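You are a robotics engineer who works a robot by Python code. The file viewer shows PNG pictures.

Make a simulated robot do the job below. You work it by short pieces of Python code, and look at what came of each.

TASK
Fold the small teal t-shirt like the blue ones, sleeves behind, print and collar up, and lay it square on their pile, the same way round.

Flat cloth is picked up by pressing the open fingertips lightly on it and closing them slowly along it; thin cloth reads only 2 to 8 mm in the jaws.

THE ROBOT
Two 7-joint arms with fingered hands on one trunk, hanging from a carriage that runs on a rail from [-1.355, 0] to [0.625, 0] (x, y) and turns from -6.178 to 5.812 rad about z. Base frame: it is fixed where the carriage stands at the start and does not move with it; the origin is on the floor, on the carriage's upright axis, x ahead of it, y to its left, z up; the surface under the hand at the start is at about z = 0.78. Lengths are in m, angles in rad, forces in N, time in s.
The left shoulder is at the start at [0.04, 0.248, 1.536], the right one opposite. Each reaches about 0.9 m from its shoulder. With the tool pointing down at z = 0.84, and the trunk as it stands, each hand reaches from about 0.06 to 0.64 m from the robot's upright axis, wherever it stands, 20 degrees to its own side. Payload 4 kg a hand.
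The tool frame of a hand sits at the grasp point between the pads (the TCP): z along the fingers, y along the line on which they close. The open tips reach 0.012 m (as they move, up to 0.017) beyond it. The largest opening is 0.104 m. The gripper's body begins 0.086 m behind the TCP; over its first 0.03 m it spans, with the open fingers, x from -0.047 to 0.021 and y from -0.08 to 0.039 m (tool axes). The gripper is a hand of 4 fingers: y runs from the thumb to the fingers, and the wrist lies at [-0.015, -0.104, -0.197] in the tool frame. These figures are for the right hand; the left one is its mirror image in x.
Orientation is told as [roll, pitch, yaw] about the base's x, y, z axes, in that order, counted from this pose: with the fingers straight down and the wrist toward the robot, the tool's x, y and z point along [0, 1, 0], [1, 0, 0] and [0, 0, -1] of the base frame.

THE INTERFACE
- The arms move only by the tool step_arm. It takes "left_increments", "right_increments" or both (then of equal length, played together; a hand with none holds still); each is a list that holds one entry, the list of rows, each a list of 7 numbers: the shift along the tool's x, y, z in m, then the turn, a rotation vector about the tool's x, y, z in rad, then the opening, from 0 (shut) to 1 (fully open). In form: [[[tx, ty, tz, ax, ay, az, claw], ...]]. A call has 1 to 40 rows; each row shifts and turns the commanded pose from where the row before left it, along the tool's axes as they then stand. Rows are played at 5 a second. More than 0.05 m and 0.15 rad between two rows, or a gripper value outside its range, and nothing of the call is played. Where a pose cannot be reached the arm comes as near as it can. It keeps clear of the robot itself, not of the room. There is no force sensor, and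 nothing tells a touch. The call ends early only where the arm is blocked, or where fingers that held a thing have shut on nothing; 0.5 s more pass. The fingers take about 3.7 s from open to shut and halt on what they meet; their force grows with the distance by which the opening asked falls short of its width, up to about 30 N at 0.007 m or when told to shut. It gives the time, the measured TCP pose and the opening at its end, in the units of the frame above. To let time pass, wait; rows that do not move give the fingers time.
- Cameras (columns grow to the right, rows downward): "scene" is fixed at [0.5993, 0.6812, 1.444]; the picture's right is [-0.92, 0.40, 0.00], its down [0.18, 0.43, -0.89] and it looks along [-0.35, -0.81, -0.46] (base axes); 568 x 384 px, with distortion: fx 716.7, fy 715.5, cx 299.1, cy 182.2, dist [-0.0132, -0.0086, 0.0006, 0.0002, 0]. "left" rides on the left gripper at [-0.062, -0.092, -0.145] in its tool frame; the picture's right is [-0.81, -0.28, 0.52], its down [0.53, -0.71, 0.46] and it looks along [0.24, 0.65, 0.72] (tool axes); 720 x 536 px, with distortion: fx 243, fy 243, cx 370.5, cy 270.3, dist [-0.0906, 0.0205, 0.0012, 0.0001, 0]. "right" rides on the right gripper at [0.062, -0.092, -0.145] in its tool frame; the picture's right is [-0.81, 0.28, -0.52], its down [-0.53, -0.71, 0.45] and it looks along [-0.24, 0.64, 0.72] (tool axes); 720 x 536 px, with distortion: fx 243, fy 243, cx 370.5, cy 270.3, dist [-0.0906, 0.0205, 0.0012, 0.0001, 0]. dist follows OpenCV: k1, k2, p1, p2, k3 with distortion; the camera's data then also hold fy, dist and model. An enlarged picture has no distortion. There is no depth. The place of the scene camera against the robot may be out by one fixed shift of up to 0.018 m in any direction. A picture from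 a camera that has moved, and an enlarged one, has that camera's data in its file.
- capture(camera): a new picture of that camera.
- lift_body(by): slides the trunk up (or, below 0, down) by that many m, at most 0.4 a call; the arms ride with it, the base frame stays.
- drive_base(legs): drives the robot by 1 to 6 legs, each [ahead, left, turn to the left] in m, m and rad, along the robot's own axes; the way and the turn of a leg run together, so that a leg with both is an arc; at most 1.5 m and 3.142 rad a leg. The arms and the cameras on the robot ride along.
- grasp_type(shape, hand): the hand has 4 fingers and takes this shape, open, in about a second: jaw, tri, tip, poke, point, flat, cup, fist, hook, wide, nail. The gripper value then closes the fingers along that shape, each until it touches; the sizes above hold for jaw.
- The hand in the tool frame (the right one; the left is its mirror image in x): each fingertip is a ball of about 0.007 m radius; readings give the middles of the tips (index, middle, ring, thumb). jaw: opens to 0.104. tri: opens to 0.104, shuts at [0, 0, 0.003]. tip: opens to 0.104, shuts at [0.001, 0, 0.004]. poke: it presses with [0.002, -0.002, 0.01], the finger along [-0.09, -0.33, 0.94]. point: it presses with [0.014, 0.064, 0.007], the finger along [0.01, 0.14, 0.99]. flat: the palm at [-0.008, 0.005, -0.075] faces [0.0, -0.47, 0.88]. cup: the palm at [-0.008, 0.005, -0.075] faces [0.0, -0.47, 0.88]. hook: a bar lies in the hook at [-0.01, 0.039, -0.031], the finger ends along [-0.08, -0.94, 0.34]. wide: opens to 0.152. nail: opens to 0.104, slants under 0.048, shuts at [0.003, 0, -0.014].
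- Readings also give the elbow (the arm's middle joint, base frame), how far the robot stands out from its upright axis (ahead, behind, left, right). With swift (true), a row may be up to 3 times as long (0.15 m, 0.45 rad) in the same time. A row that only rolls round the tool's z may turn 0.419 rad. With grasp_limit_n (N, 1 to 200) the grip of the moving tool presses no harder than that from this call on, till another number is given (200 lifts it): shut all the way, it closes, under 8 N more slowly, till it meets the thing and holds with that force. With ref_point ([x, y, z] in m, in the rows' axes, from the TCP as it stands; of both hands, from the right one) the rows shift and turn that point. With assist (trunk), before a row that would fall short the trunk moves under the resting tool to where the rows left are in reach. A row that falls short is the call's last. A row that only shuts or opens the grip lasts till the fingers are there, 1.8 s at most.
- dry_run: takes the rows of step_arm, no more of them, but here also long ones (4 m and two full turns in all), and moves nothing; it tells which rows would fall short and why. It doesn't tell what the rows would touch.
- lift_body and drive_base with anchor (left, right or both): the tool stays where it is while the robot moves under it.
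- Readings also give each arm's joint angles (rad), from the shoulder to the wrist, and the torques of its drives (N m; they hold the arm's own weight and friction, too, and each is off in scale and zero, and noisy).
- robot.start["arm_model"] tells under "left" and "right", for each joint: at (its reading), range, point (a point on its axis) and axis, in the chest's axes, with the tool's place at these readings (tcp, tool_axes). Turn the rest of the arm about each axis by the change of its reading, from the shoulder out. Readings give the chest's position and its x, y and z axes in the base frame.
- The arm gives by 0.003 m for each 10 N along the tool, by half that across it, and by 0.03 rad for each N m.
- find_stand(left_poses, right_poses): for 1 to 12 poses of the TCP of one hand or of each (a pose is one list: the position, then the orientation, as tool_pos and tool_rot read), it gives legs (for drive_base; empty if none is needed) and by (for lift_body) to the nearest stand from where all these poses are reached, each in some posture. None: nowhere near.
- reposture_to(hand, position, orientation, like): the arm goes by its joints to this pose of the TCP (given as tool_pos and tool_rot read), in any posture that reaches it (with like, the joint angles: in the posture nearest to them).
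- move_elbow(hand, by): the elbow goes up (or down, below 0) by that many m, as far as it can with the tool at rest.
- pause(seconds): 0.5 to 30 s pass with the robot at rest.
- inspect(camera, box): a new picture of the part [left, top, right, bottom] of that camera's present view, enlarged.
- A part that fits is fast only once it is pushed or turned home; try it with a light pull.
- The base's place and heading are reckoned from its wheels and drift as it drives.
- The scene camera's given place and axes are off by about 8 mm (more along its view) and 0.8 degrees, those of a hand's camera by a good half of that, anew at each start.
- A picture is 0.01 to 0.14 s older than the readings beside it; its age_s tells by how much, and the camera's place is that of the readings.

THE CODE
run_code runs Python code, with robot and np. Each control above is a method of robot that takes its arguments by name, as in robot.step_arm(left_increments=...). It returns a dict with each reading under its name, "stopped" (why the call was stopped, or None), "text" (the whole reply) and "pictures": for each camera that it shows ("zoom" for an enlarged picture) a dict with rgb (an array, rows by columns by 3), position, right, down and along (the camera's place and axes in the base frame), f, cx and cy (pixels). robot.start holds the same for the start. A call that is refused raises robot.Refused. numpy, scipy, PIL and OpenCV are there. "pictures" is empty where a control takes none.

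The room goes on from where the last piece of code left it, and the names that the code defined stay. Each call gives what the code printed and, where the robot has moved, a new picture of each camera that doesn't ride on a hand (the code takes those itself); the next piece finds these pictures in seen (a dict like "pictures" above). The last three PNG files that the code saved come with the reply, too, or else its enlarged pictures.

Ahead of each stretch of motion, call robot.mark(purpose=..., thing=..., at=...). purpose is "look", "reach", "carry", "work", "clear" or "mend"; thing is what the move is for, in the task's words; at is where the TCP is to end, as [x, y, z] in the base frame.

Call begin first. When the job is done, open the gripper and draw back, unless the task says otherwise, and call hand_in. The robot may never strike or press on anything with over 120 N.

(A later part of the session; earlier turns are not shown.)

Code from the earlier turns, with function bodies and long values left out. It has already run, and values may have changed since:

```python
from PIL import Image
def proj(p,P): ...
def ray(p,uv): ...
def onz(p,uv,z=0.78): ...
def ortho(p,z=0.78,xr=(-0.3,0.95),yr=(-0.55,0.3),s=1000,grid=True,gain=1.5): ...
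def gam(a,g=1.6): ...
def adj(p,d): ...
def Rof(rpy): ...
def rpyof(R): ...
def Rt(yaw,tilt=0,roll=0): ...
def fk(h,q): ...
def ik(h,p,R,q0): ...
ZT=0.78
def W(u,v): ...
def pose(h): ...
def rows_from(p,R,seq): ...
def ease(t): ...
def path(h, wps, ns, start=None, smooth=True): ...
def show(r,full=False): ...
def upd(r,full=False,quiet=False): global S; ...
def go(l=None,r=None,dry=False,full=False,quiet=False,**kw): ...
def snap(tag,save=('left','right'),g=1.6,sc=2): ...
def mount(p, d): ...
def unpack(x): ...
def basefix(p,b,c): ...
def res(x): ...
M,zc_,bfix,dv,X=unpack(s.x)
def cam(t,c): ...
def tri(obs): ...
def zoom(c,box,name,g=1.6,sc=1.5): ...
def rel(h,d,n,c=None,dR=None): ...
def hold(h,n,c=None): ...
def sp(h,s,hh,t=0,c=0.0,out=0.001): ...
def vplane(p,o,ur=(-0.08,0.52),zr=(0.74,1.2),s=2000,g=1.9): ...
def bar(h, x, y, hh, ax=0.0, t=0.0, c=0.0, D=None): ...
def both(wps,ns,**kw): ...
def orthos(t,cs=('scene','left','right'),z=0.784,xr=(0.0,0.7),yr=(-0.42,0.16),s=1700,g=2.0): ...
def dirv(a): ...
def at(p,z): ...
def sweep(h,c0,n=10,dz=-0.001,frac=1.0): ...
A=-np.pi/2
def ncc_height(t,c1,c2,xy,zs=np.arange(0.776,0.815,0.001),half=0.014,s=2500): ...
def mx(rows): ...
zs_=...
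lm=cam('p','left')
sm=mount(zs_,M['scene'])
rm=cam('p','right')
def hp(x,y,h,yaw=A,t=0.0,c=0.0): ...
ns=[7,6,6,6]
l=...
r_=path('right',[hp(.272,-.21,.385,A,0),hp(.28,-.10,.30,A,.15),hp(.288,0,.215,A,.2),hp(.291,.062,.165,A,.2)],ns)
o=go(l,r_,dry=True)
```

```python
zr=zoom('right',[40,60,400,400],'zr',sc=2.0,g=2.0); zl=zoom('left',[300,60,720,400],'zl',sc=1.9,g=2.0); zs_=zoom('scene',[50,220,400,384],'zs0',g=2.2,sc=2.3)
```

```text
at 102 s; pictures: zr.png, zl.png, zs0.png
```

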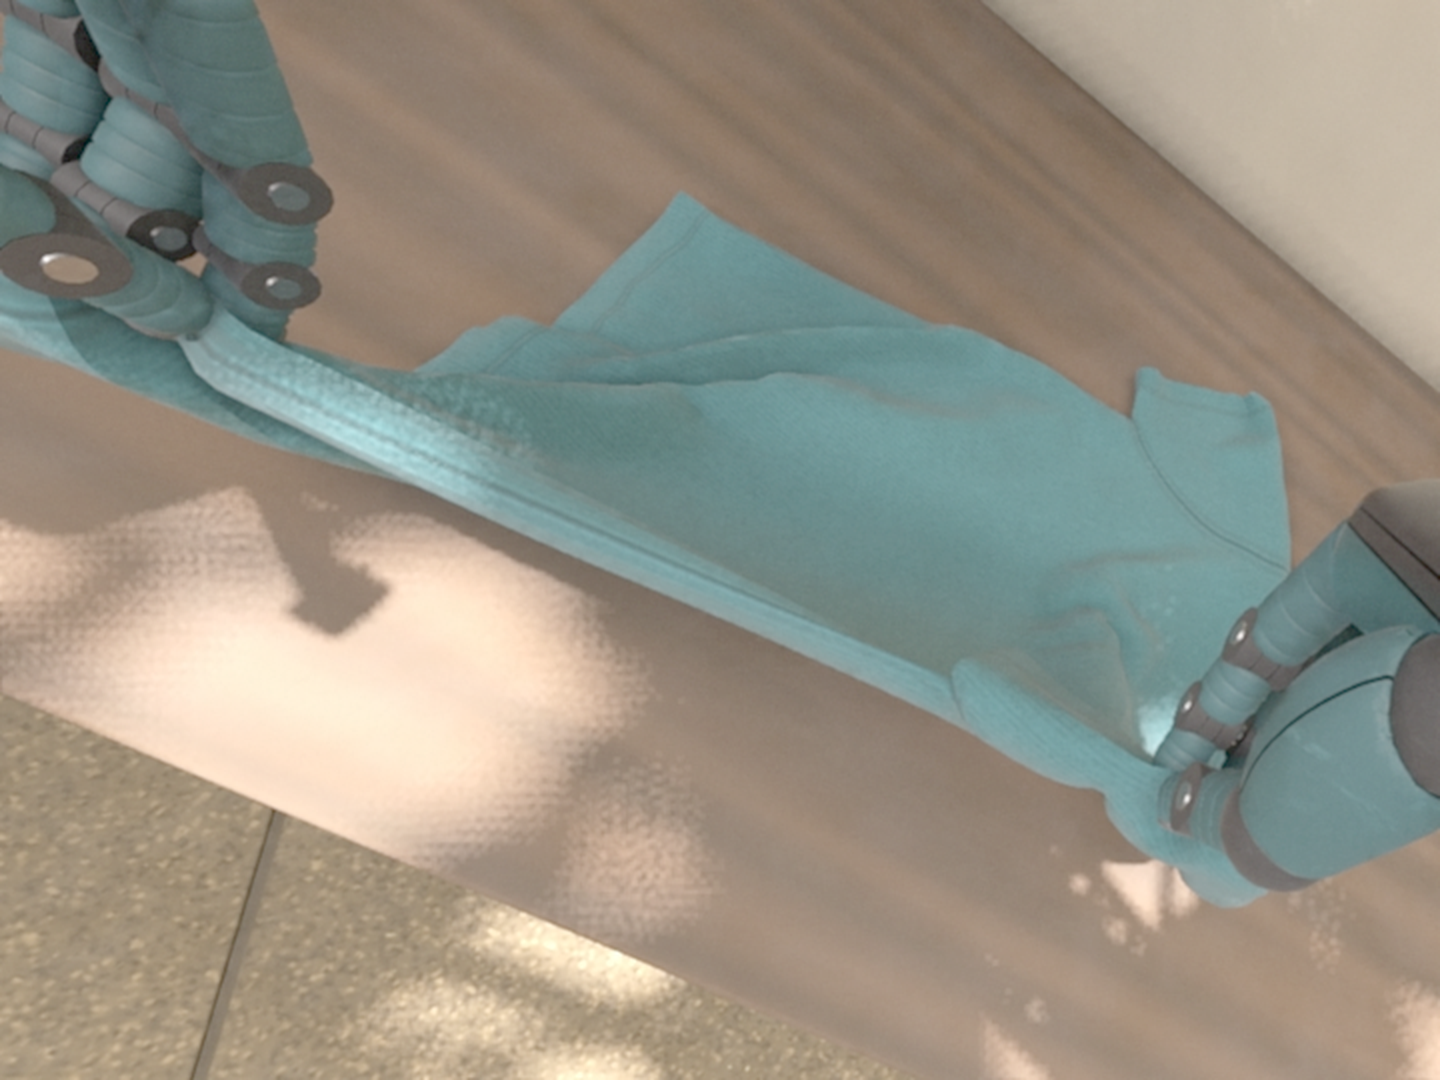

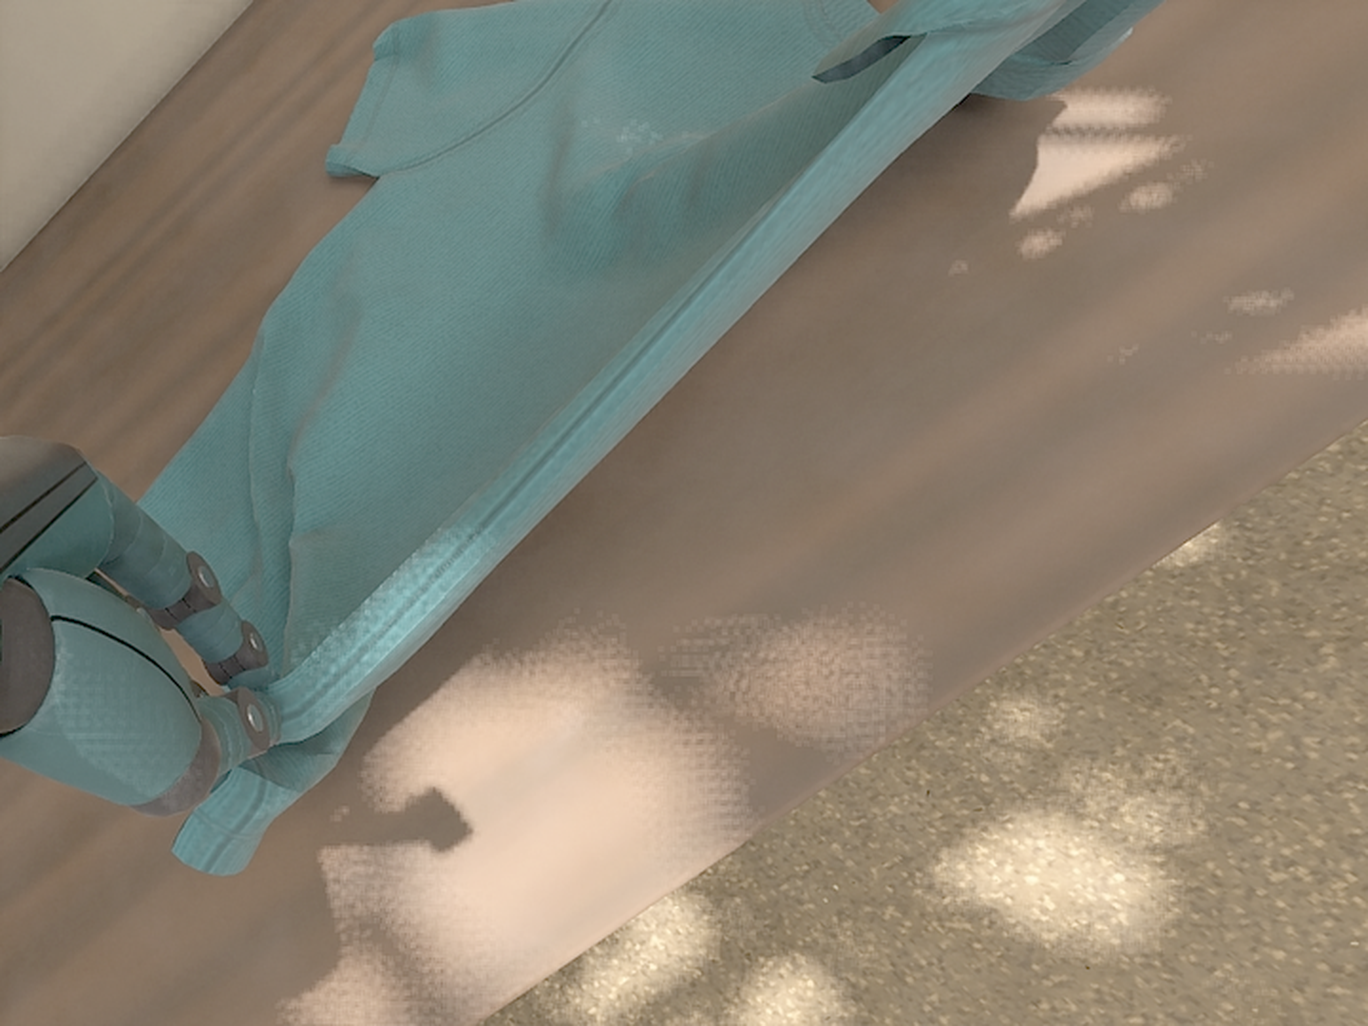

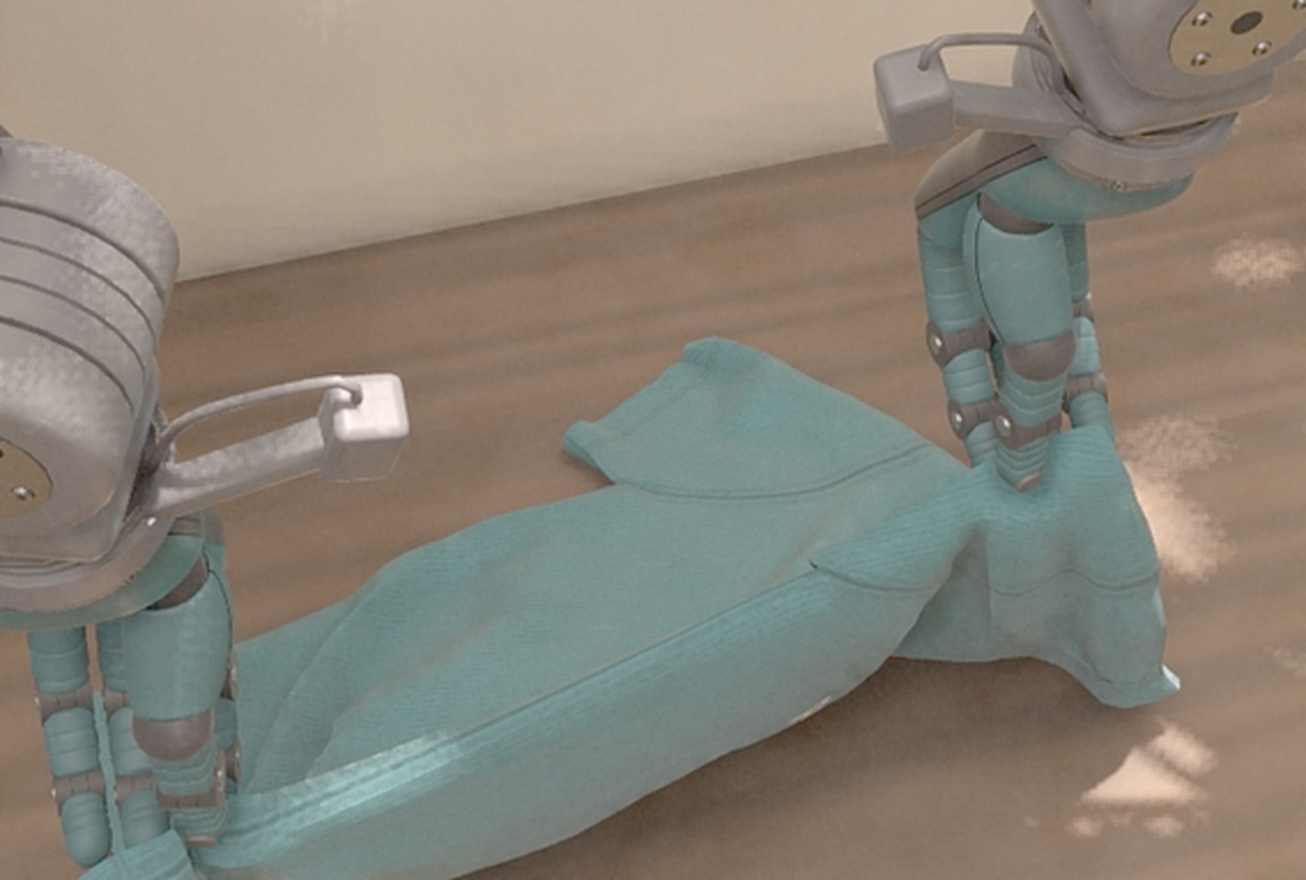

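```python
ns=[6,6,5]
l=path('left',[hp(.567,.098,.062,A-.15,.25),hp(.569,.048,.058,A-.2,.4),hp(.571,.012,.036,A-.25,.5)],ns)
r_=path('right',[hp(.294,.105,.108,A,.25),hp(.296,.025,.095,A,.4),hp(.298,-.035,.05,A,.5)],ns); print(mx(l),mx(r_))
o=go(l,r_,dry=True)
if 'every row is in reach' in o['text']:
    go(l,r_,full=True); P=snap('r',save=()); orthos('r',xr=(0.1,0.7),yr=(-0.32,0.16),s=2000)
```

```text
(np.float64(0.014), np.float64(0.031)) (np.float64(0.02), np.float64(0.029))
every row is in reach
left fingertips at the last pose, as now bent (base frame): [[0.561, 0.004, 0.805], [0.582, 0.01, 0.818], [0.598, 0.002, 0.813], [0.565, 0.008, 0.815]]
right fingertips at the last pose, as now bent (base frame): [[0.304, -0.041, 0.821], [0.287, -0.038, 0.824], [0.27, -0.036, 0.829], [0.299, -0.033, 0.829]]
t 105.6 stopped None base [0.3923, 0.0006, -1.634] chest z 1.6272 out [0.25, 0.17, 0.43, 0.37]
left [0.5716, 0.0117, 0.8158] [0.0, 0.501, -1.819] w 0.0012 elbow [0.746, 0.0701, 1.347]
   q [-0.51, 0.379, -0.819, 1.194, -0.476, -0.517, 1.091] 
   tq [-4.16, 1.55, -0.98, 2.66, -0.12, 0.12, 0.04] 
   tips [[-0.0057, 0.014, 0.0048], [0.0111, -0.0018, -0.001], [0.0281, 0.0031, 0.0014], [-0.004, 0.0041, -0.0019]]
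right [0.2979, -0.0338, 0.8295] [-0.002, 0.506, -1.569] w 0.0011 elbow [0.1101, 0.1, 1.3279]
   q [-0.456, 0.188, -0.74, 1.208, -0.422, -0.679, 0.988] 
   tq [-4.26, -1.1, -2.66, 5.82, -0.08, 0.07, 0.06] 
   tips [[0.0056, 0.0106, 0.0036], [-0.0102, 0.0057, 0.003], [-0.0282, 0.0018, 0.0003], [0.0013, -0.0009, 0.0008]]
at 106 s; pictures: scene, o_r_scene.png, o_r_left.png, o_r_right.png
```

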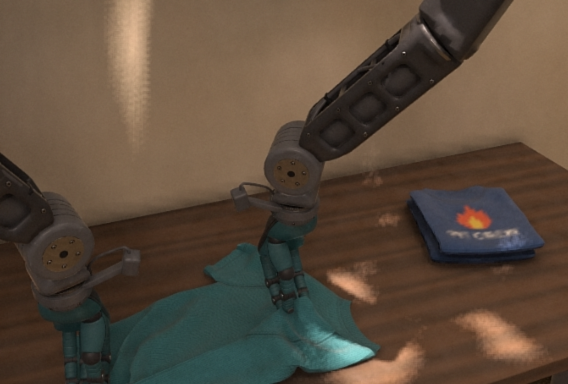

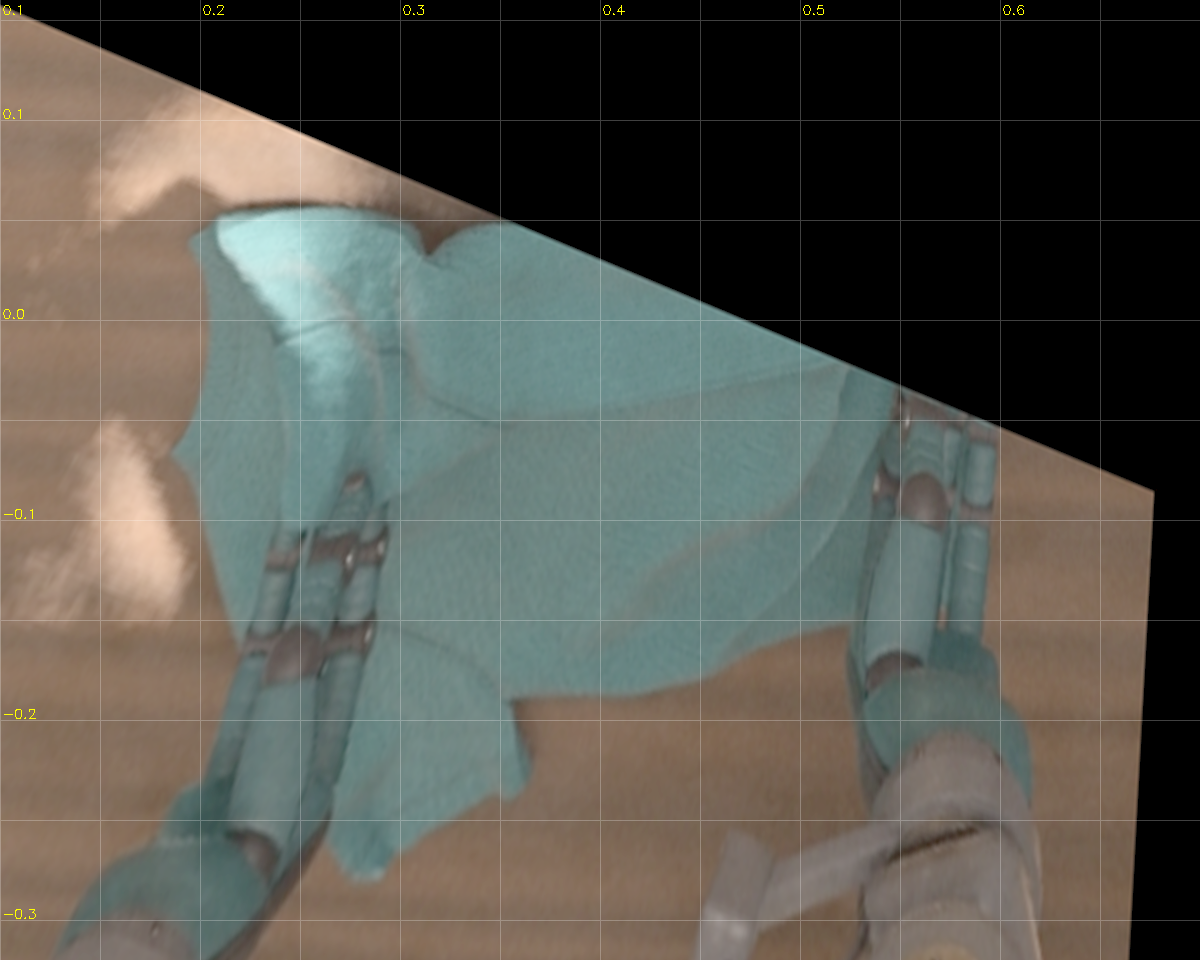

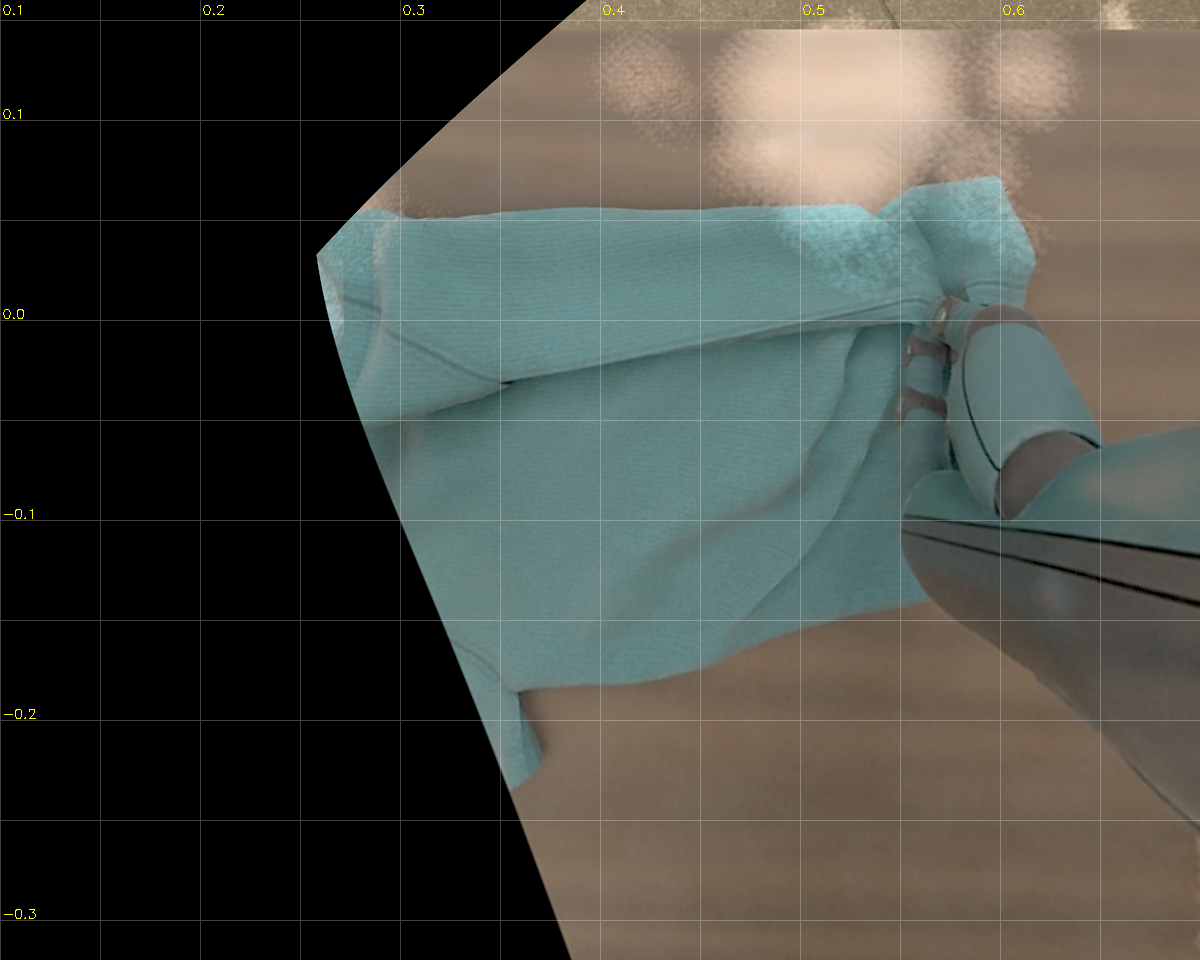

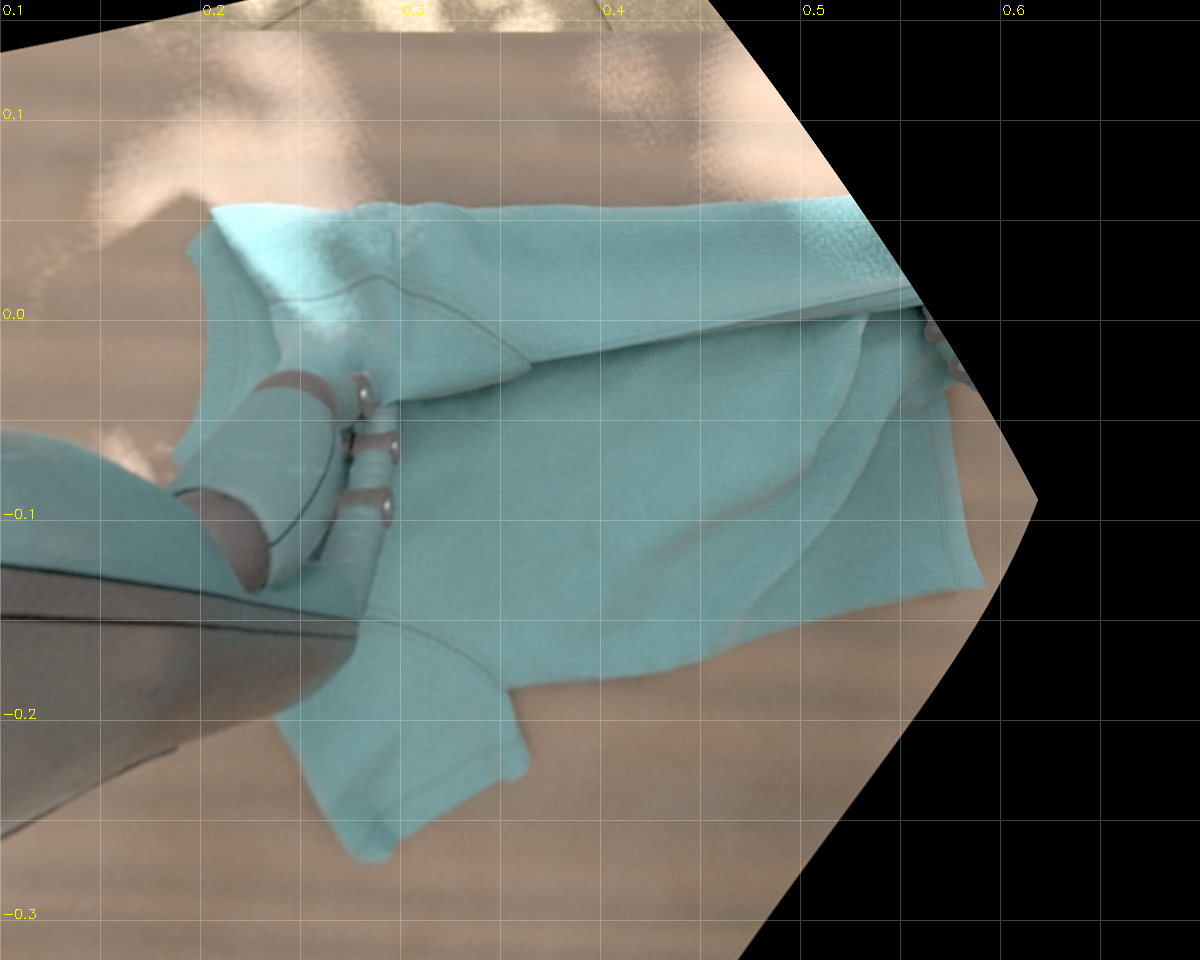

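```python
l=path('left',[hp(.573,-.008,.029,A-.3,.5)],[4]); r_=path('right',[hp(.294,-.021,.028,A,.5)],[4])
go(l,r_)
robot.mark(purpose='clear',thing='teal t-shirt',at=[0.285,-0.05,0.93])
l=path('left',[hp(.573,-.008,.035,A-.3,.5,.27),hp(.574,-.025,.07,A-.25,.42,.36),hp(.578,-.04,.15,A,.2,.39)],[5,3,5])
r_=path('right',[hp(.294,-.021,.034,A,.5,.27),hp(.294,-.038,.07,A,.42,.36),hp(.28,-.06,.15,A,.2,.39)],[5,3,5]); print(mx(l),mx(r_))
go(l,r_,full=True); P=snap('s',save=()); orthos('s',xr=(0.1,0.7),yr=(-0.32,0.16),s=2000)
```

```text
t 107.0 stopped None base [0.3923, 0.0006, -1.634] chest z 1.6272 out [0.25, 0.16, 0.43, 0.36]
left [0.5723, -0.0078, 0.8097] [0.0, 0.499, -1.867] w 0.0012 elbow [0.7461, 0.0542, 1.3399]
right [0.2939, -0.022, 0.8088] [-0.003, 0.499, -1.576] w 0.0011 elbow [0.1219, 0.094, 1.3239]
(np.float64(0.021), np.float64(0.089)) (np.float64(0.022), np.float64(0.057))
t 110.1 stopped None base [0.3923, 0.0006, -1.634] chest z 1.6272 out [0.25, 0.26, 0.45, 0.42]
left [0.5788, -0.0406, 0.9297] [-0.003, 0.199, -1.579] w 0.0398 elbow [0.778, 0.1499, 1.4168]
   q [-0.883, 0.449, -0.555, 1.703, -0.915, -0.59, 1.445] 
   tq [-6.09, 1.68, -1.34, 3.48, -0.34, 0.09, 0.04] 
   tips [[-0.0058, 0.0263, 0.004], [0.0106, 0.0269, 0.0038], [0.0279, 0.0271, -0.0001], [0.0006, -0.0279, 0.0029]]
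right [0.2795, -0.0599, 0.9296] [0.002, 0.201, -1.567] w 0.0398 elbow [0.0671, 0.1749, 1.3809]
   q [-0.744, 0.335, -0.667, 1.672, -0.82, -0.67, 1.194] 
   tq [-6.81, 0.04, -3.4, 6.68, -0.35, 0.21, 0.06] 
   tips [[0.0064, 0.0273, 0.0039], [-0.0107, 0.0274, 0.0038], [-0.0282, 0.0264, -0.0003], [-0.0003, -0.0286, 0.0031]]
at 110 s; pictures: scene, o_s_scene.png, o_s_left.png, o_s_right.png
```

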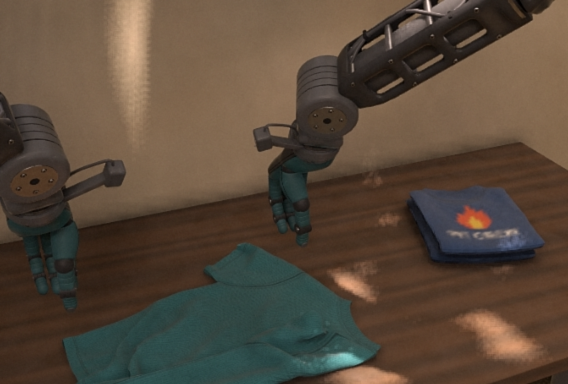

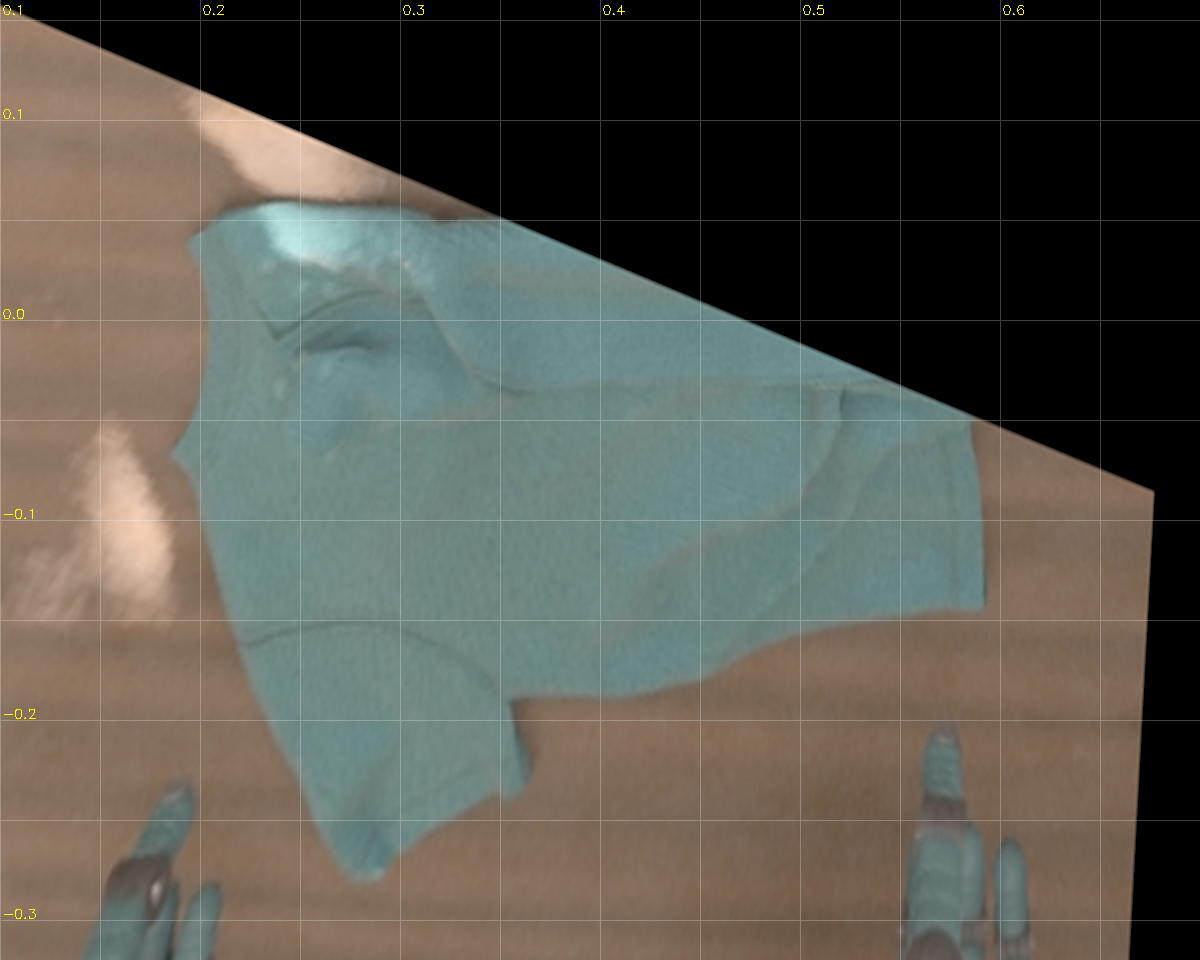

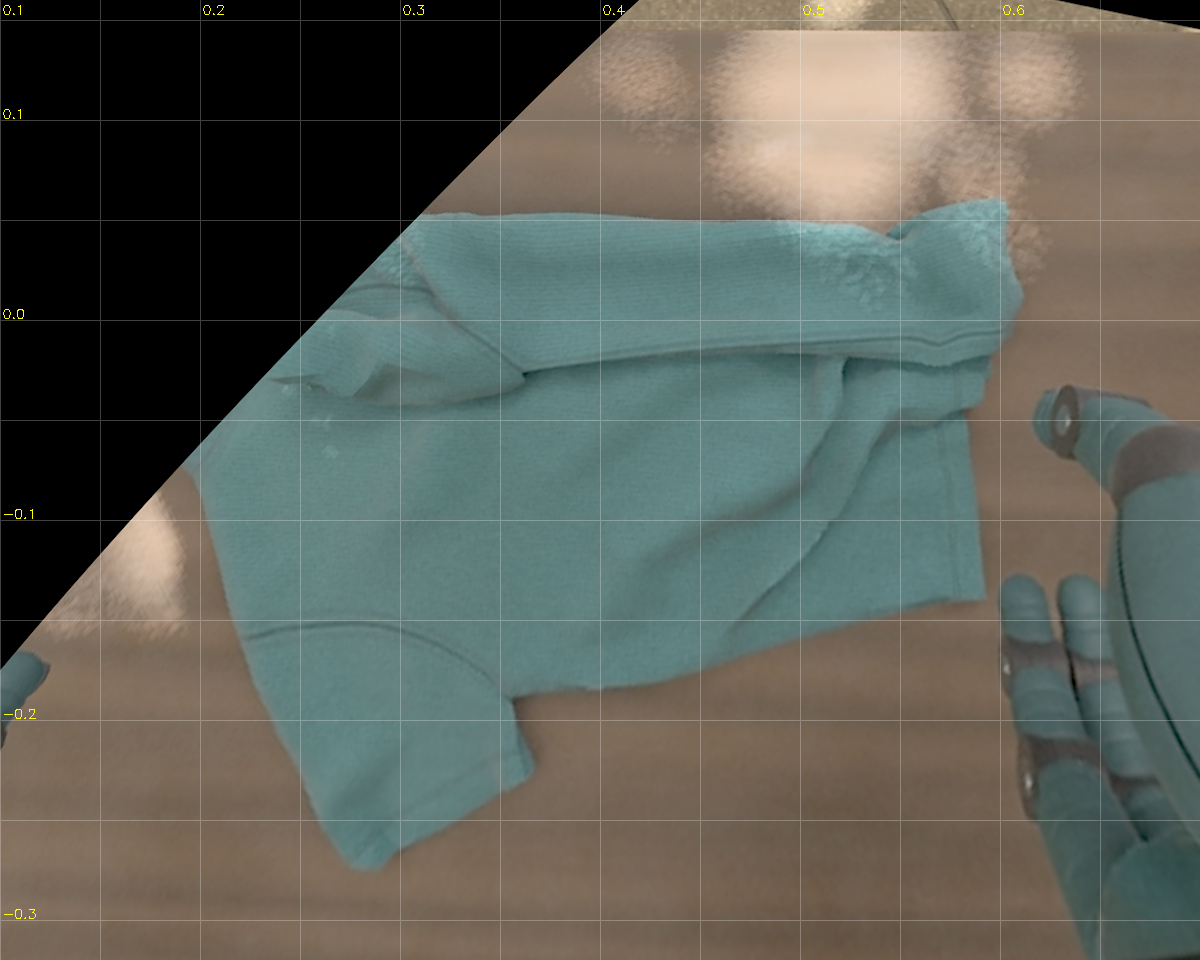

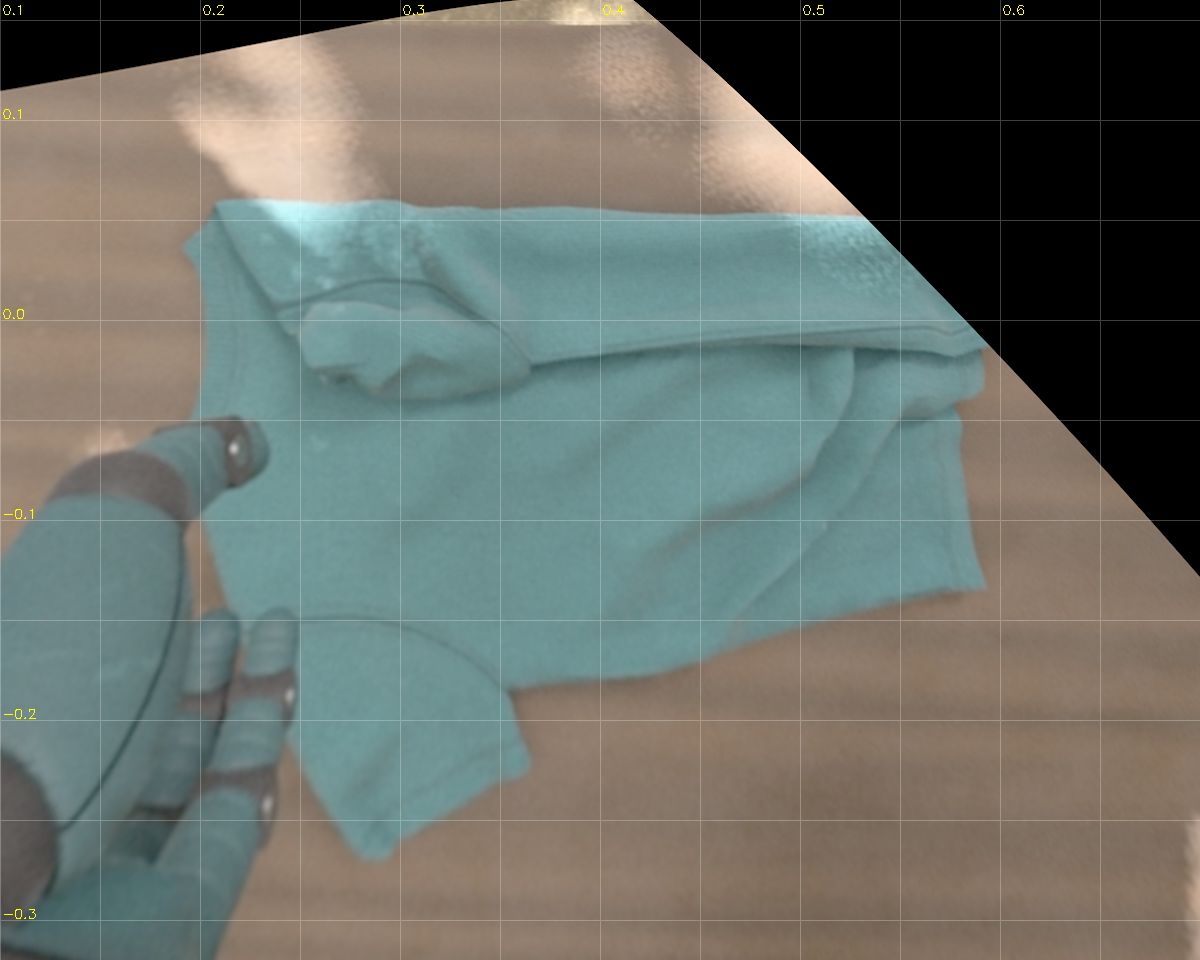

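```python
zr=zoom('right',[130,290,330,470],'zr',sc=1.8,g=2.0); zl=zoom('left',[560,150,720,330],'zl',sc=1.6,g=2.0); zs_=zoom('scene',[240,280,400,384],'zs0',g=2.2,sc=2.2)
```

```text
at 110 s; pictures: zr.png, zl.png, zs0.png
```

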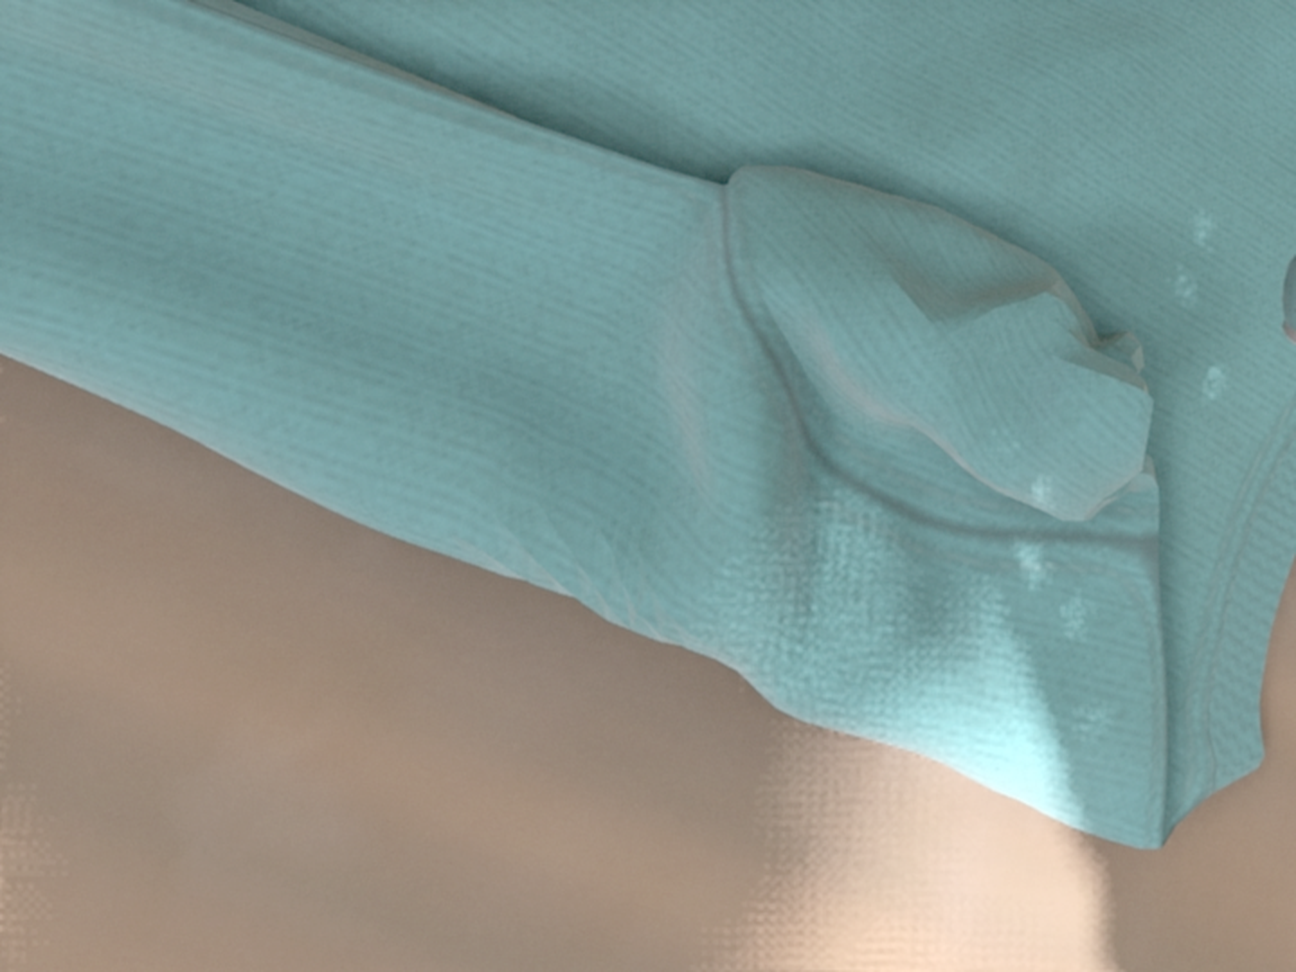

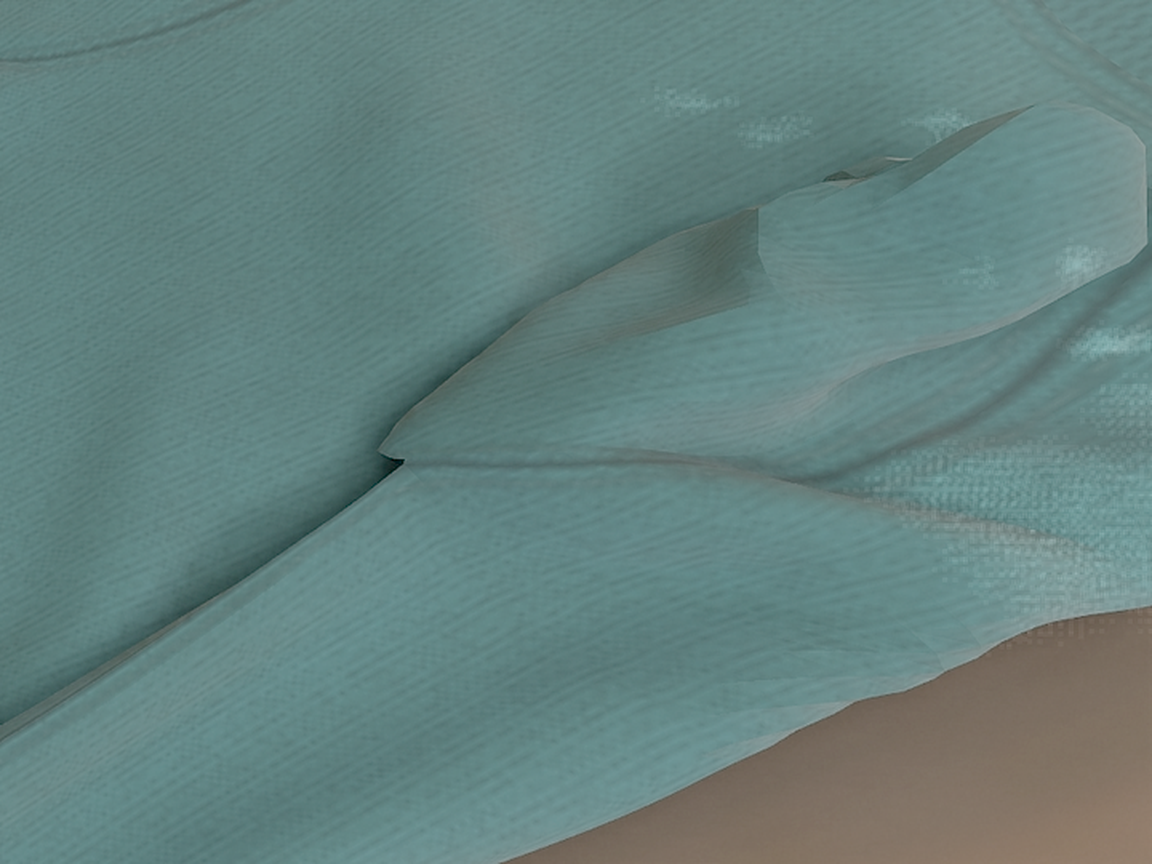

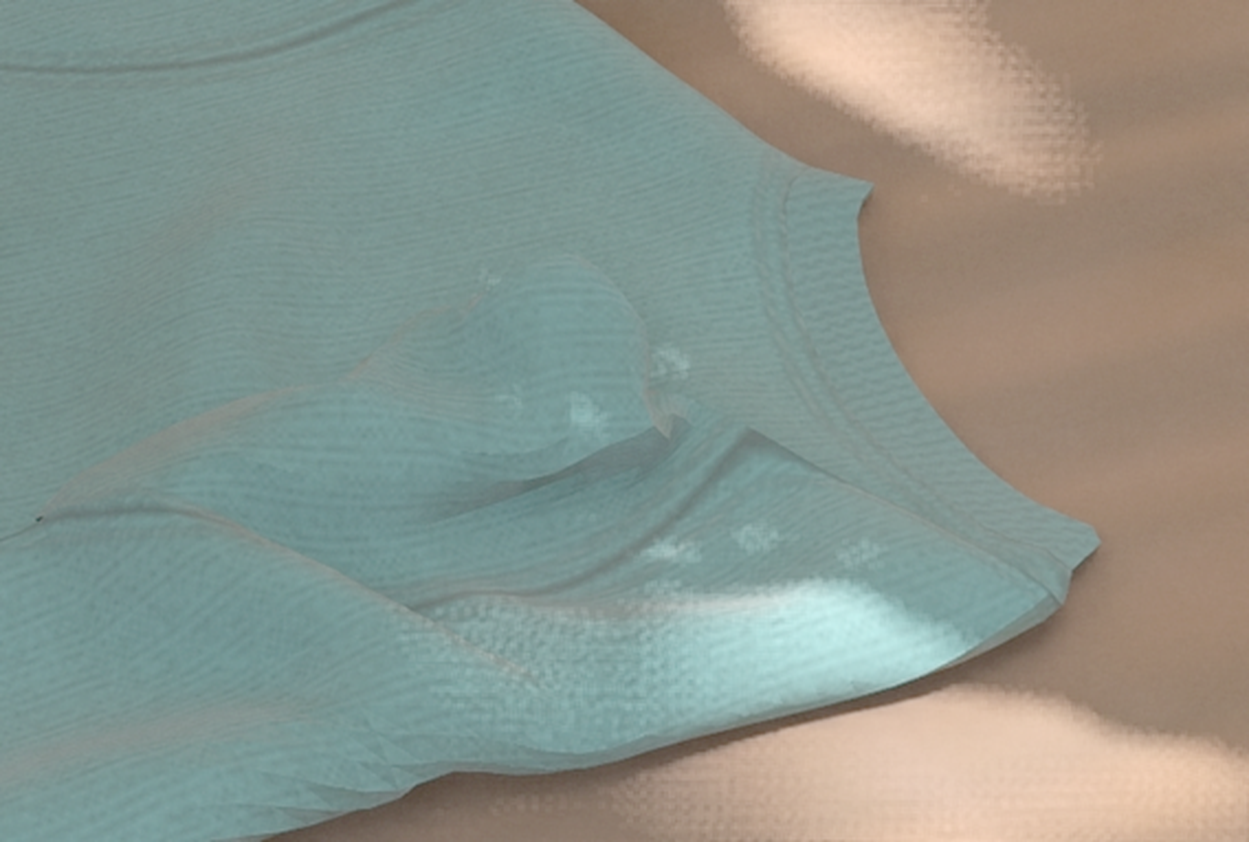

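```python
zr_m=mount(zr,M['right']); zl_m=mount(zl,M['left']); zs_m=mount(zs_,M['scene'])
print('crease',tri([(zr_m,np.array((1055,293))/1.8),(zl_m,np.array((758,210))/1.6)]))
print('corner',tri([(zr_m,np.array((1148,400))/1.8),(zl_m,np.array((1045,103))/1.6),(zs_m,np.array((570,257))/2.2)]))
print('spot',tri([(zr_m,np.array((1042,490))/1.8),(zl_m,np.array((1080,262))/1.6),(zs_m,np.array((585,412))/2.2)]))
print('pit',tri([(zr_m,np.array((727,185))/1.8),(zl_m,np.array((402,463))/1.6),(zs_m,np.array((40,520))/2.2)]))
print('sh',tri([(zr_m,np.array((1155,540))/1.8),(zs_m,np.array((750,432))/2.2)]))
print('L1 corner',tri([(zr_m,np.array((1160,845))/1.8),(zs_m,np.array((1060,600))/2.2)]))
print('neck1',tri([(zr_m,np.array((1264,765))/1.8),(zs_m,np.array((1100,540))/2.2)]))
```

```text
crease (array([ 0.29000451, -0.03256182,  0.8015094 ]), [[0.9, -2.3], [3.2, 1.5]])
corner (array([ 0.26707011, -0.0202893 ,  0.82379505]), [[-2.4, -6.4], [9.4, -1.3], [3.3, 0.4]])
spot (array([0.2753963 , 0.0039749 , 0.81010873]), [[-2.1, -4.6], [7.6, -1.9], [2.3, 0.9]])
pit (array([ 0.36522777, -0.02348397,  0.79390817]), [[-2.4, -6.4], [4.4, -0.3], [4.1, 1.7]])
sh (array([0.24302408, 0.00462567, 0.79687267]), [[-2.6, -2.1], [3.4, -1.5]])
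L1 corner (array([0.21012544, 0.05712864, 0.78967963]), [[-1.4, -1.0], [1.7, -1.0]])
neck1 (array([0.19002002, 0.03757806, 0.78118184]), [[-3.0, -2.0], [3.5, -2.2]])
at 110 s; pictures: none, as the robot has not moved
```

```python
robot.mark(purpose='mend',thing='teal t-shirt: unroll the first sleeve and lay it flat',at=[0.285,-0.052,0.805])
r_=path('right',[(np.array([0.283,-0.027,0.85]),Rt(A+0.08,0.1),0.33),(np.array([0.283,-0.024,0.810]),Rt(A+0.1,0.1),0.31)],[5,5])
go(None,r_); zr=zoom('right',[270,220,470,400],'zr0',sc=1.2,g=2.0)
go(None,sweep('right',0.31,n=8,dz=0,frac=0),full=True)
go(None,path('right',[(np.array([0.284,-0.028,0.852]),Rt(A+0.1,-0.25),0)],[6]))
zr=zoom('right',[220,200,500,440],'zr',sc=1.4,g=2.0); zl=zoom('left',[540,100,720,330],'zl',sc=1.5,g=2.0)
```

```text
t 112.4 stopped None base [0.3923, 0.0006, -1.634] chest z 1.6276 out [0.25, 0.26, 0.45, 0.37]
left [0.5786, -0.0405, 0.9295] [-0.001, 0.201, -1.579] w 0.0398 elbow [0.778, 0.1499, 1.4168]
right [0.2826, -0.0235, 0.8098] [0.0, 0.094, -1.476] w 0.0327 elbow [0.1138, 0.1129, 1.333]
t 114.9 stopped None base [0.3923, 0.0006, -1.634] chest z 1.6276 out [0.25, 0.26, 0.45, 0.37]
left [0.5786, -0.0405, 0.9295] [-0.001, 0.201, -1.579] w 0.0398 elbow [0.778, 0.1499, 1.4168]
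   q [-0.881, 0.447, -0.555, 1.702, -0.916, -0.588, 1.445] 
   tq [-6.38, 2.05, -1.19, 3.74, -0.35, 0.15, 0.06] 
   tips [[-0.0058, 0.0263, 0.004], [0.0106, 0.0269, 0.0038], [0.0279, 0.0271, -0.0001], [0.0006, -0.0279, 0.0029]]
right [0.2827, -0.023, 0.8099] [0.0, 0.096, -1.476] w 0.005 elbow [0.1138, 0.1129, 1.333]
   q [-0.496, 0.183, -0.796, 0.96, -1.618, -0.517, 2.061] 
   tq [-6.35, -0.98, -2.7, 4.25, -0.2, -0.22, 0.05] 
   tips [[0.0022, 0.0123, 0.0044], [-0.0126, 0.011, 0.0022], [-0.0277, 0.0067, -0.0005], [-0.0022, 0.0009, -0.0005]]
t 116.7 stopped None base [0.3923, 0.0006, -1.634] chest z 1.6275 out [0.25, 0.26, 0.45, 0.38]
left [0.5786, -0.0405, 0.9295] [-0.001, 0.201, -1.579] w 0.0398 elbow [0.778, 0.1499, 1.4168]
right [0.2845, -0.0291, 0.8527] [0.004, -0.251, -1.47] w 0.0025 elbow [0.0998, 0.1138, 1.3349]
at 117 s; pictures: scene, zr0.png, zr.png, zl.png
```

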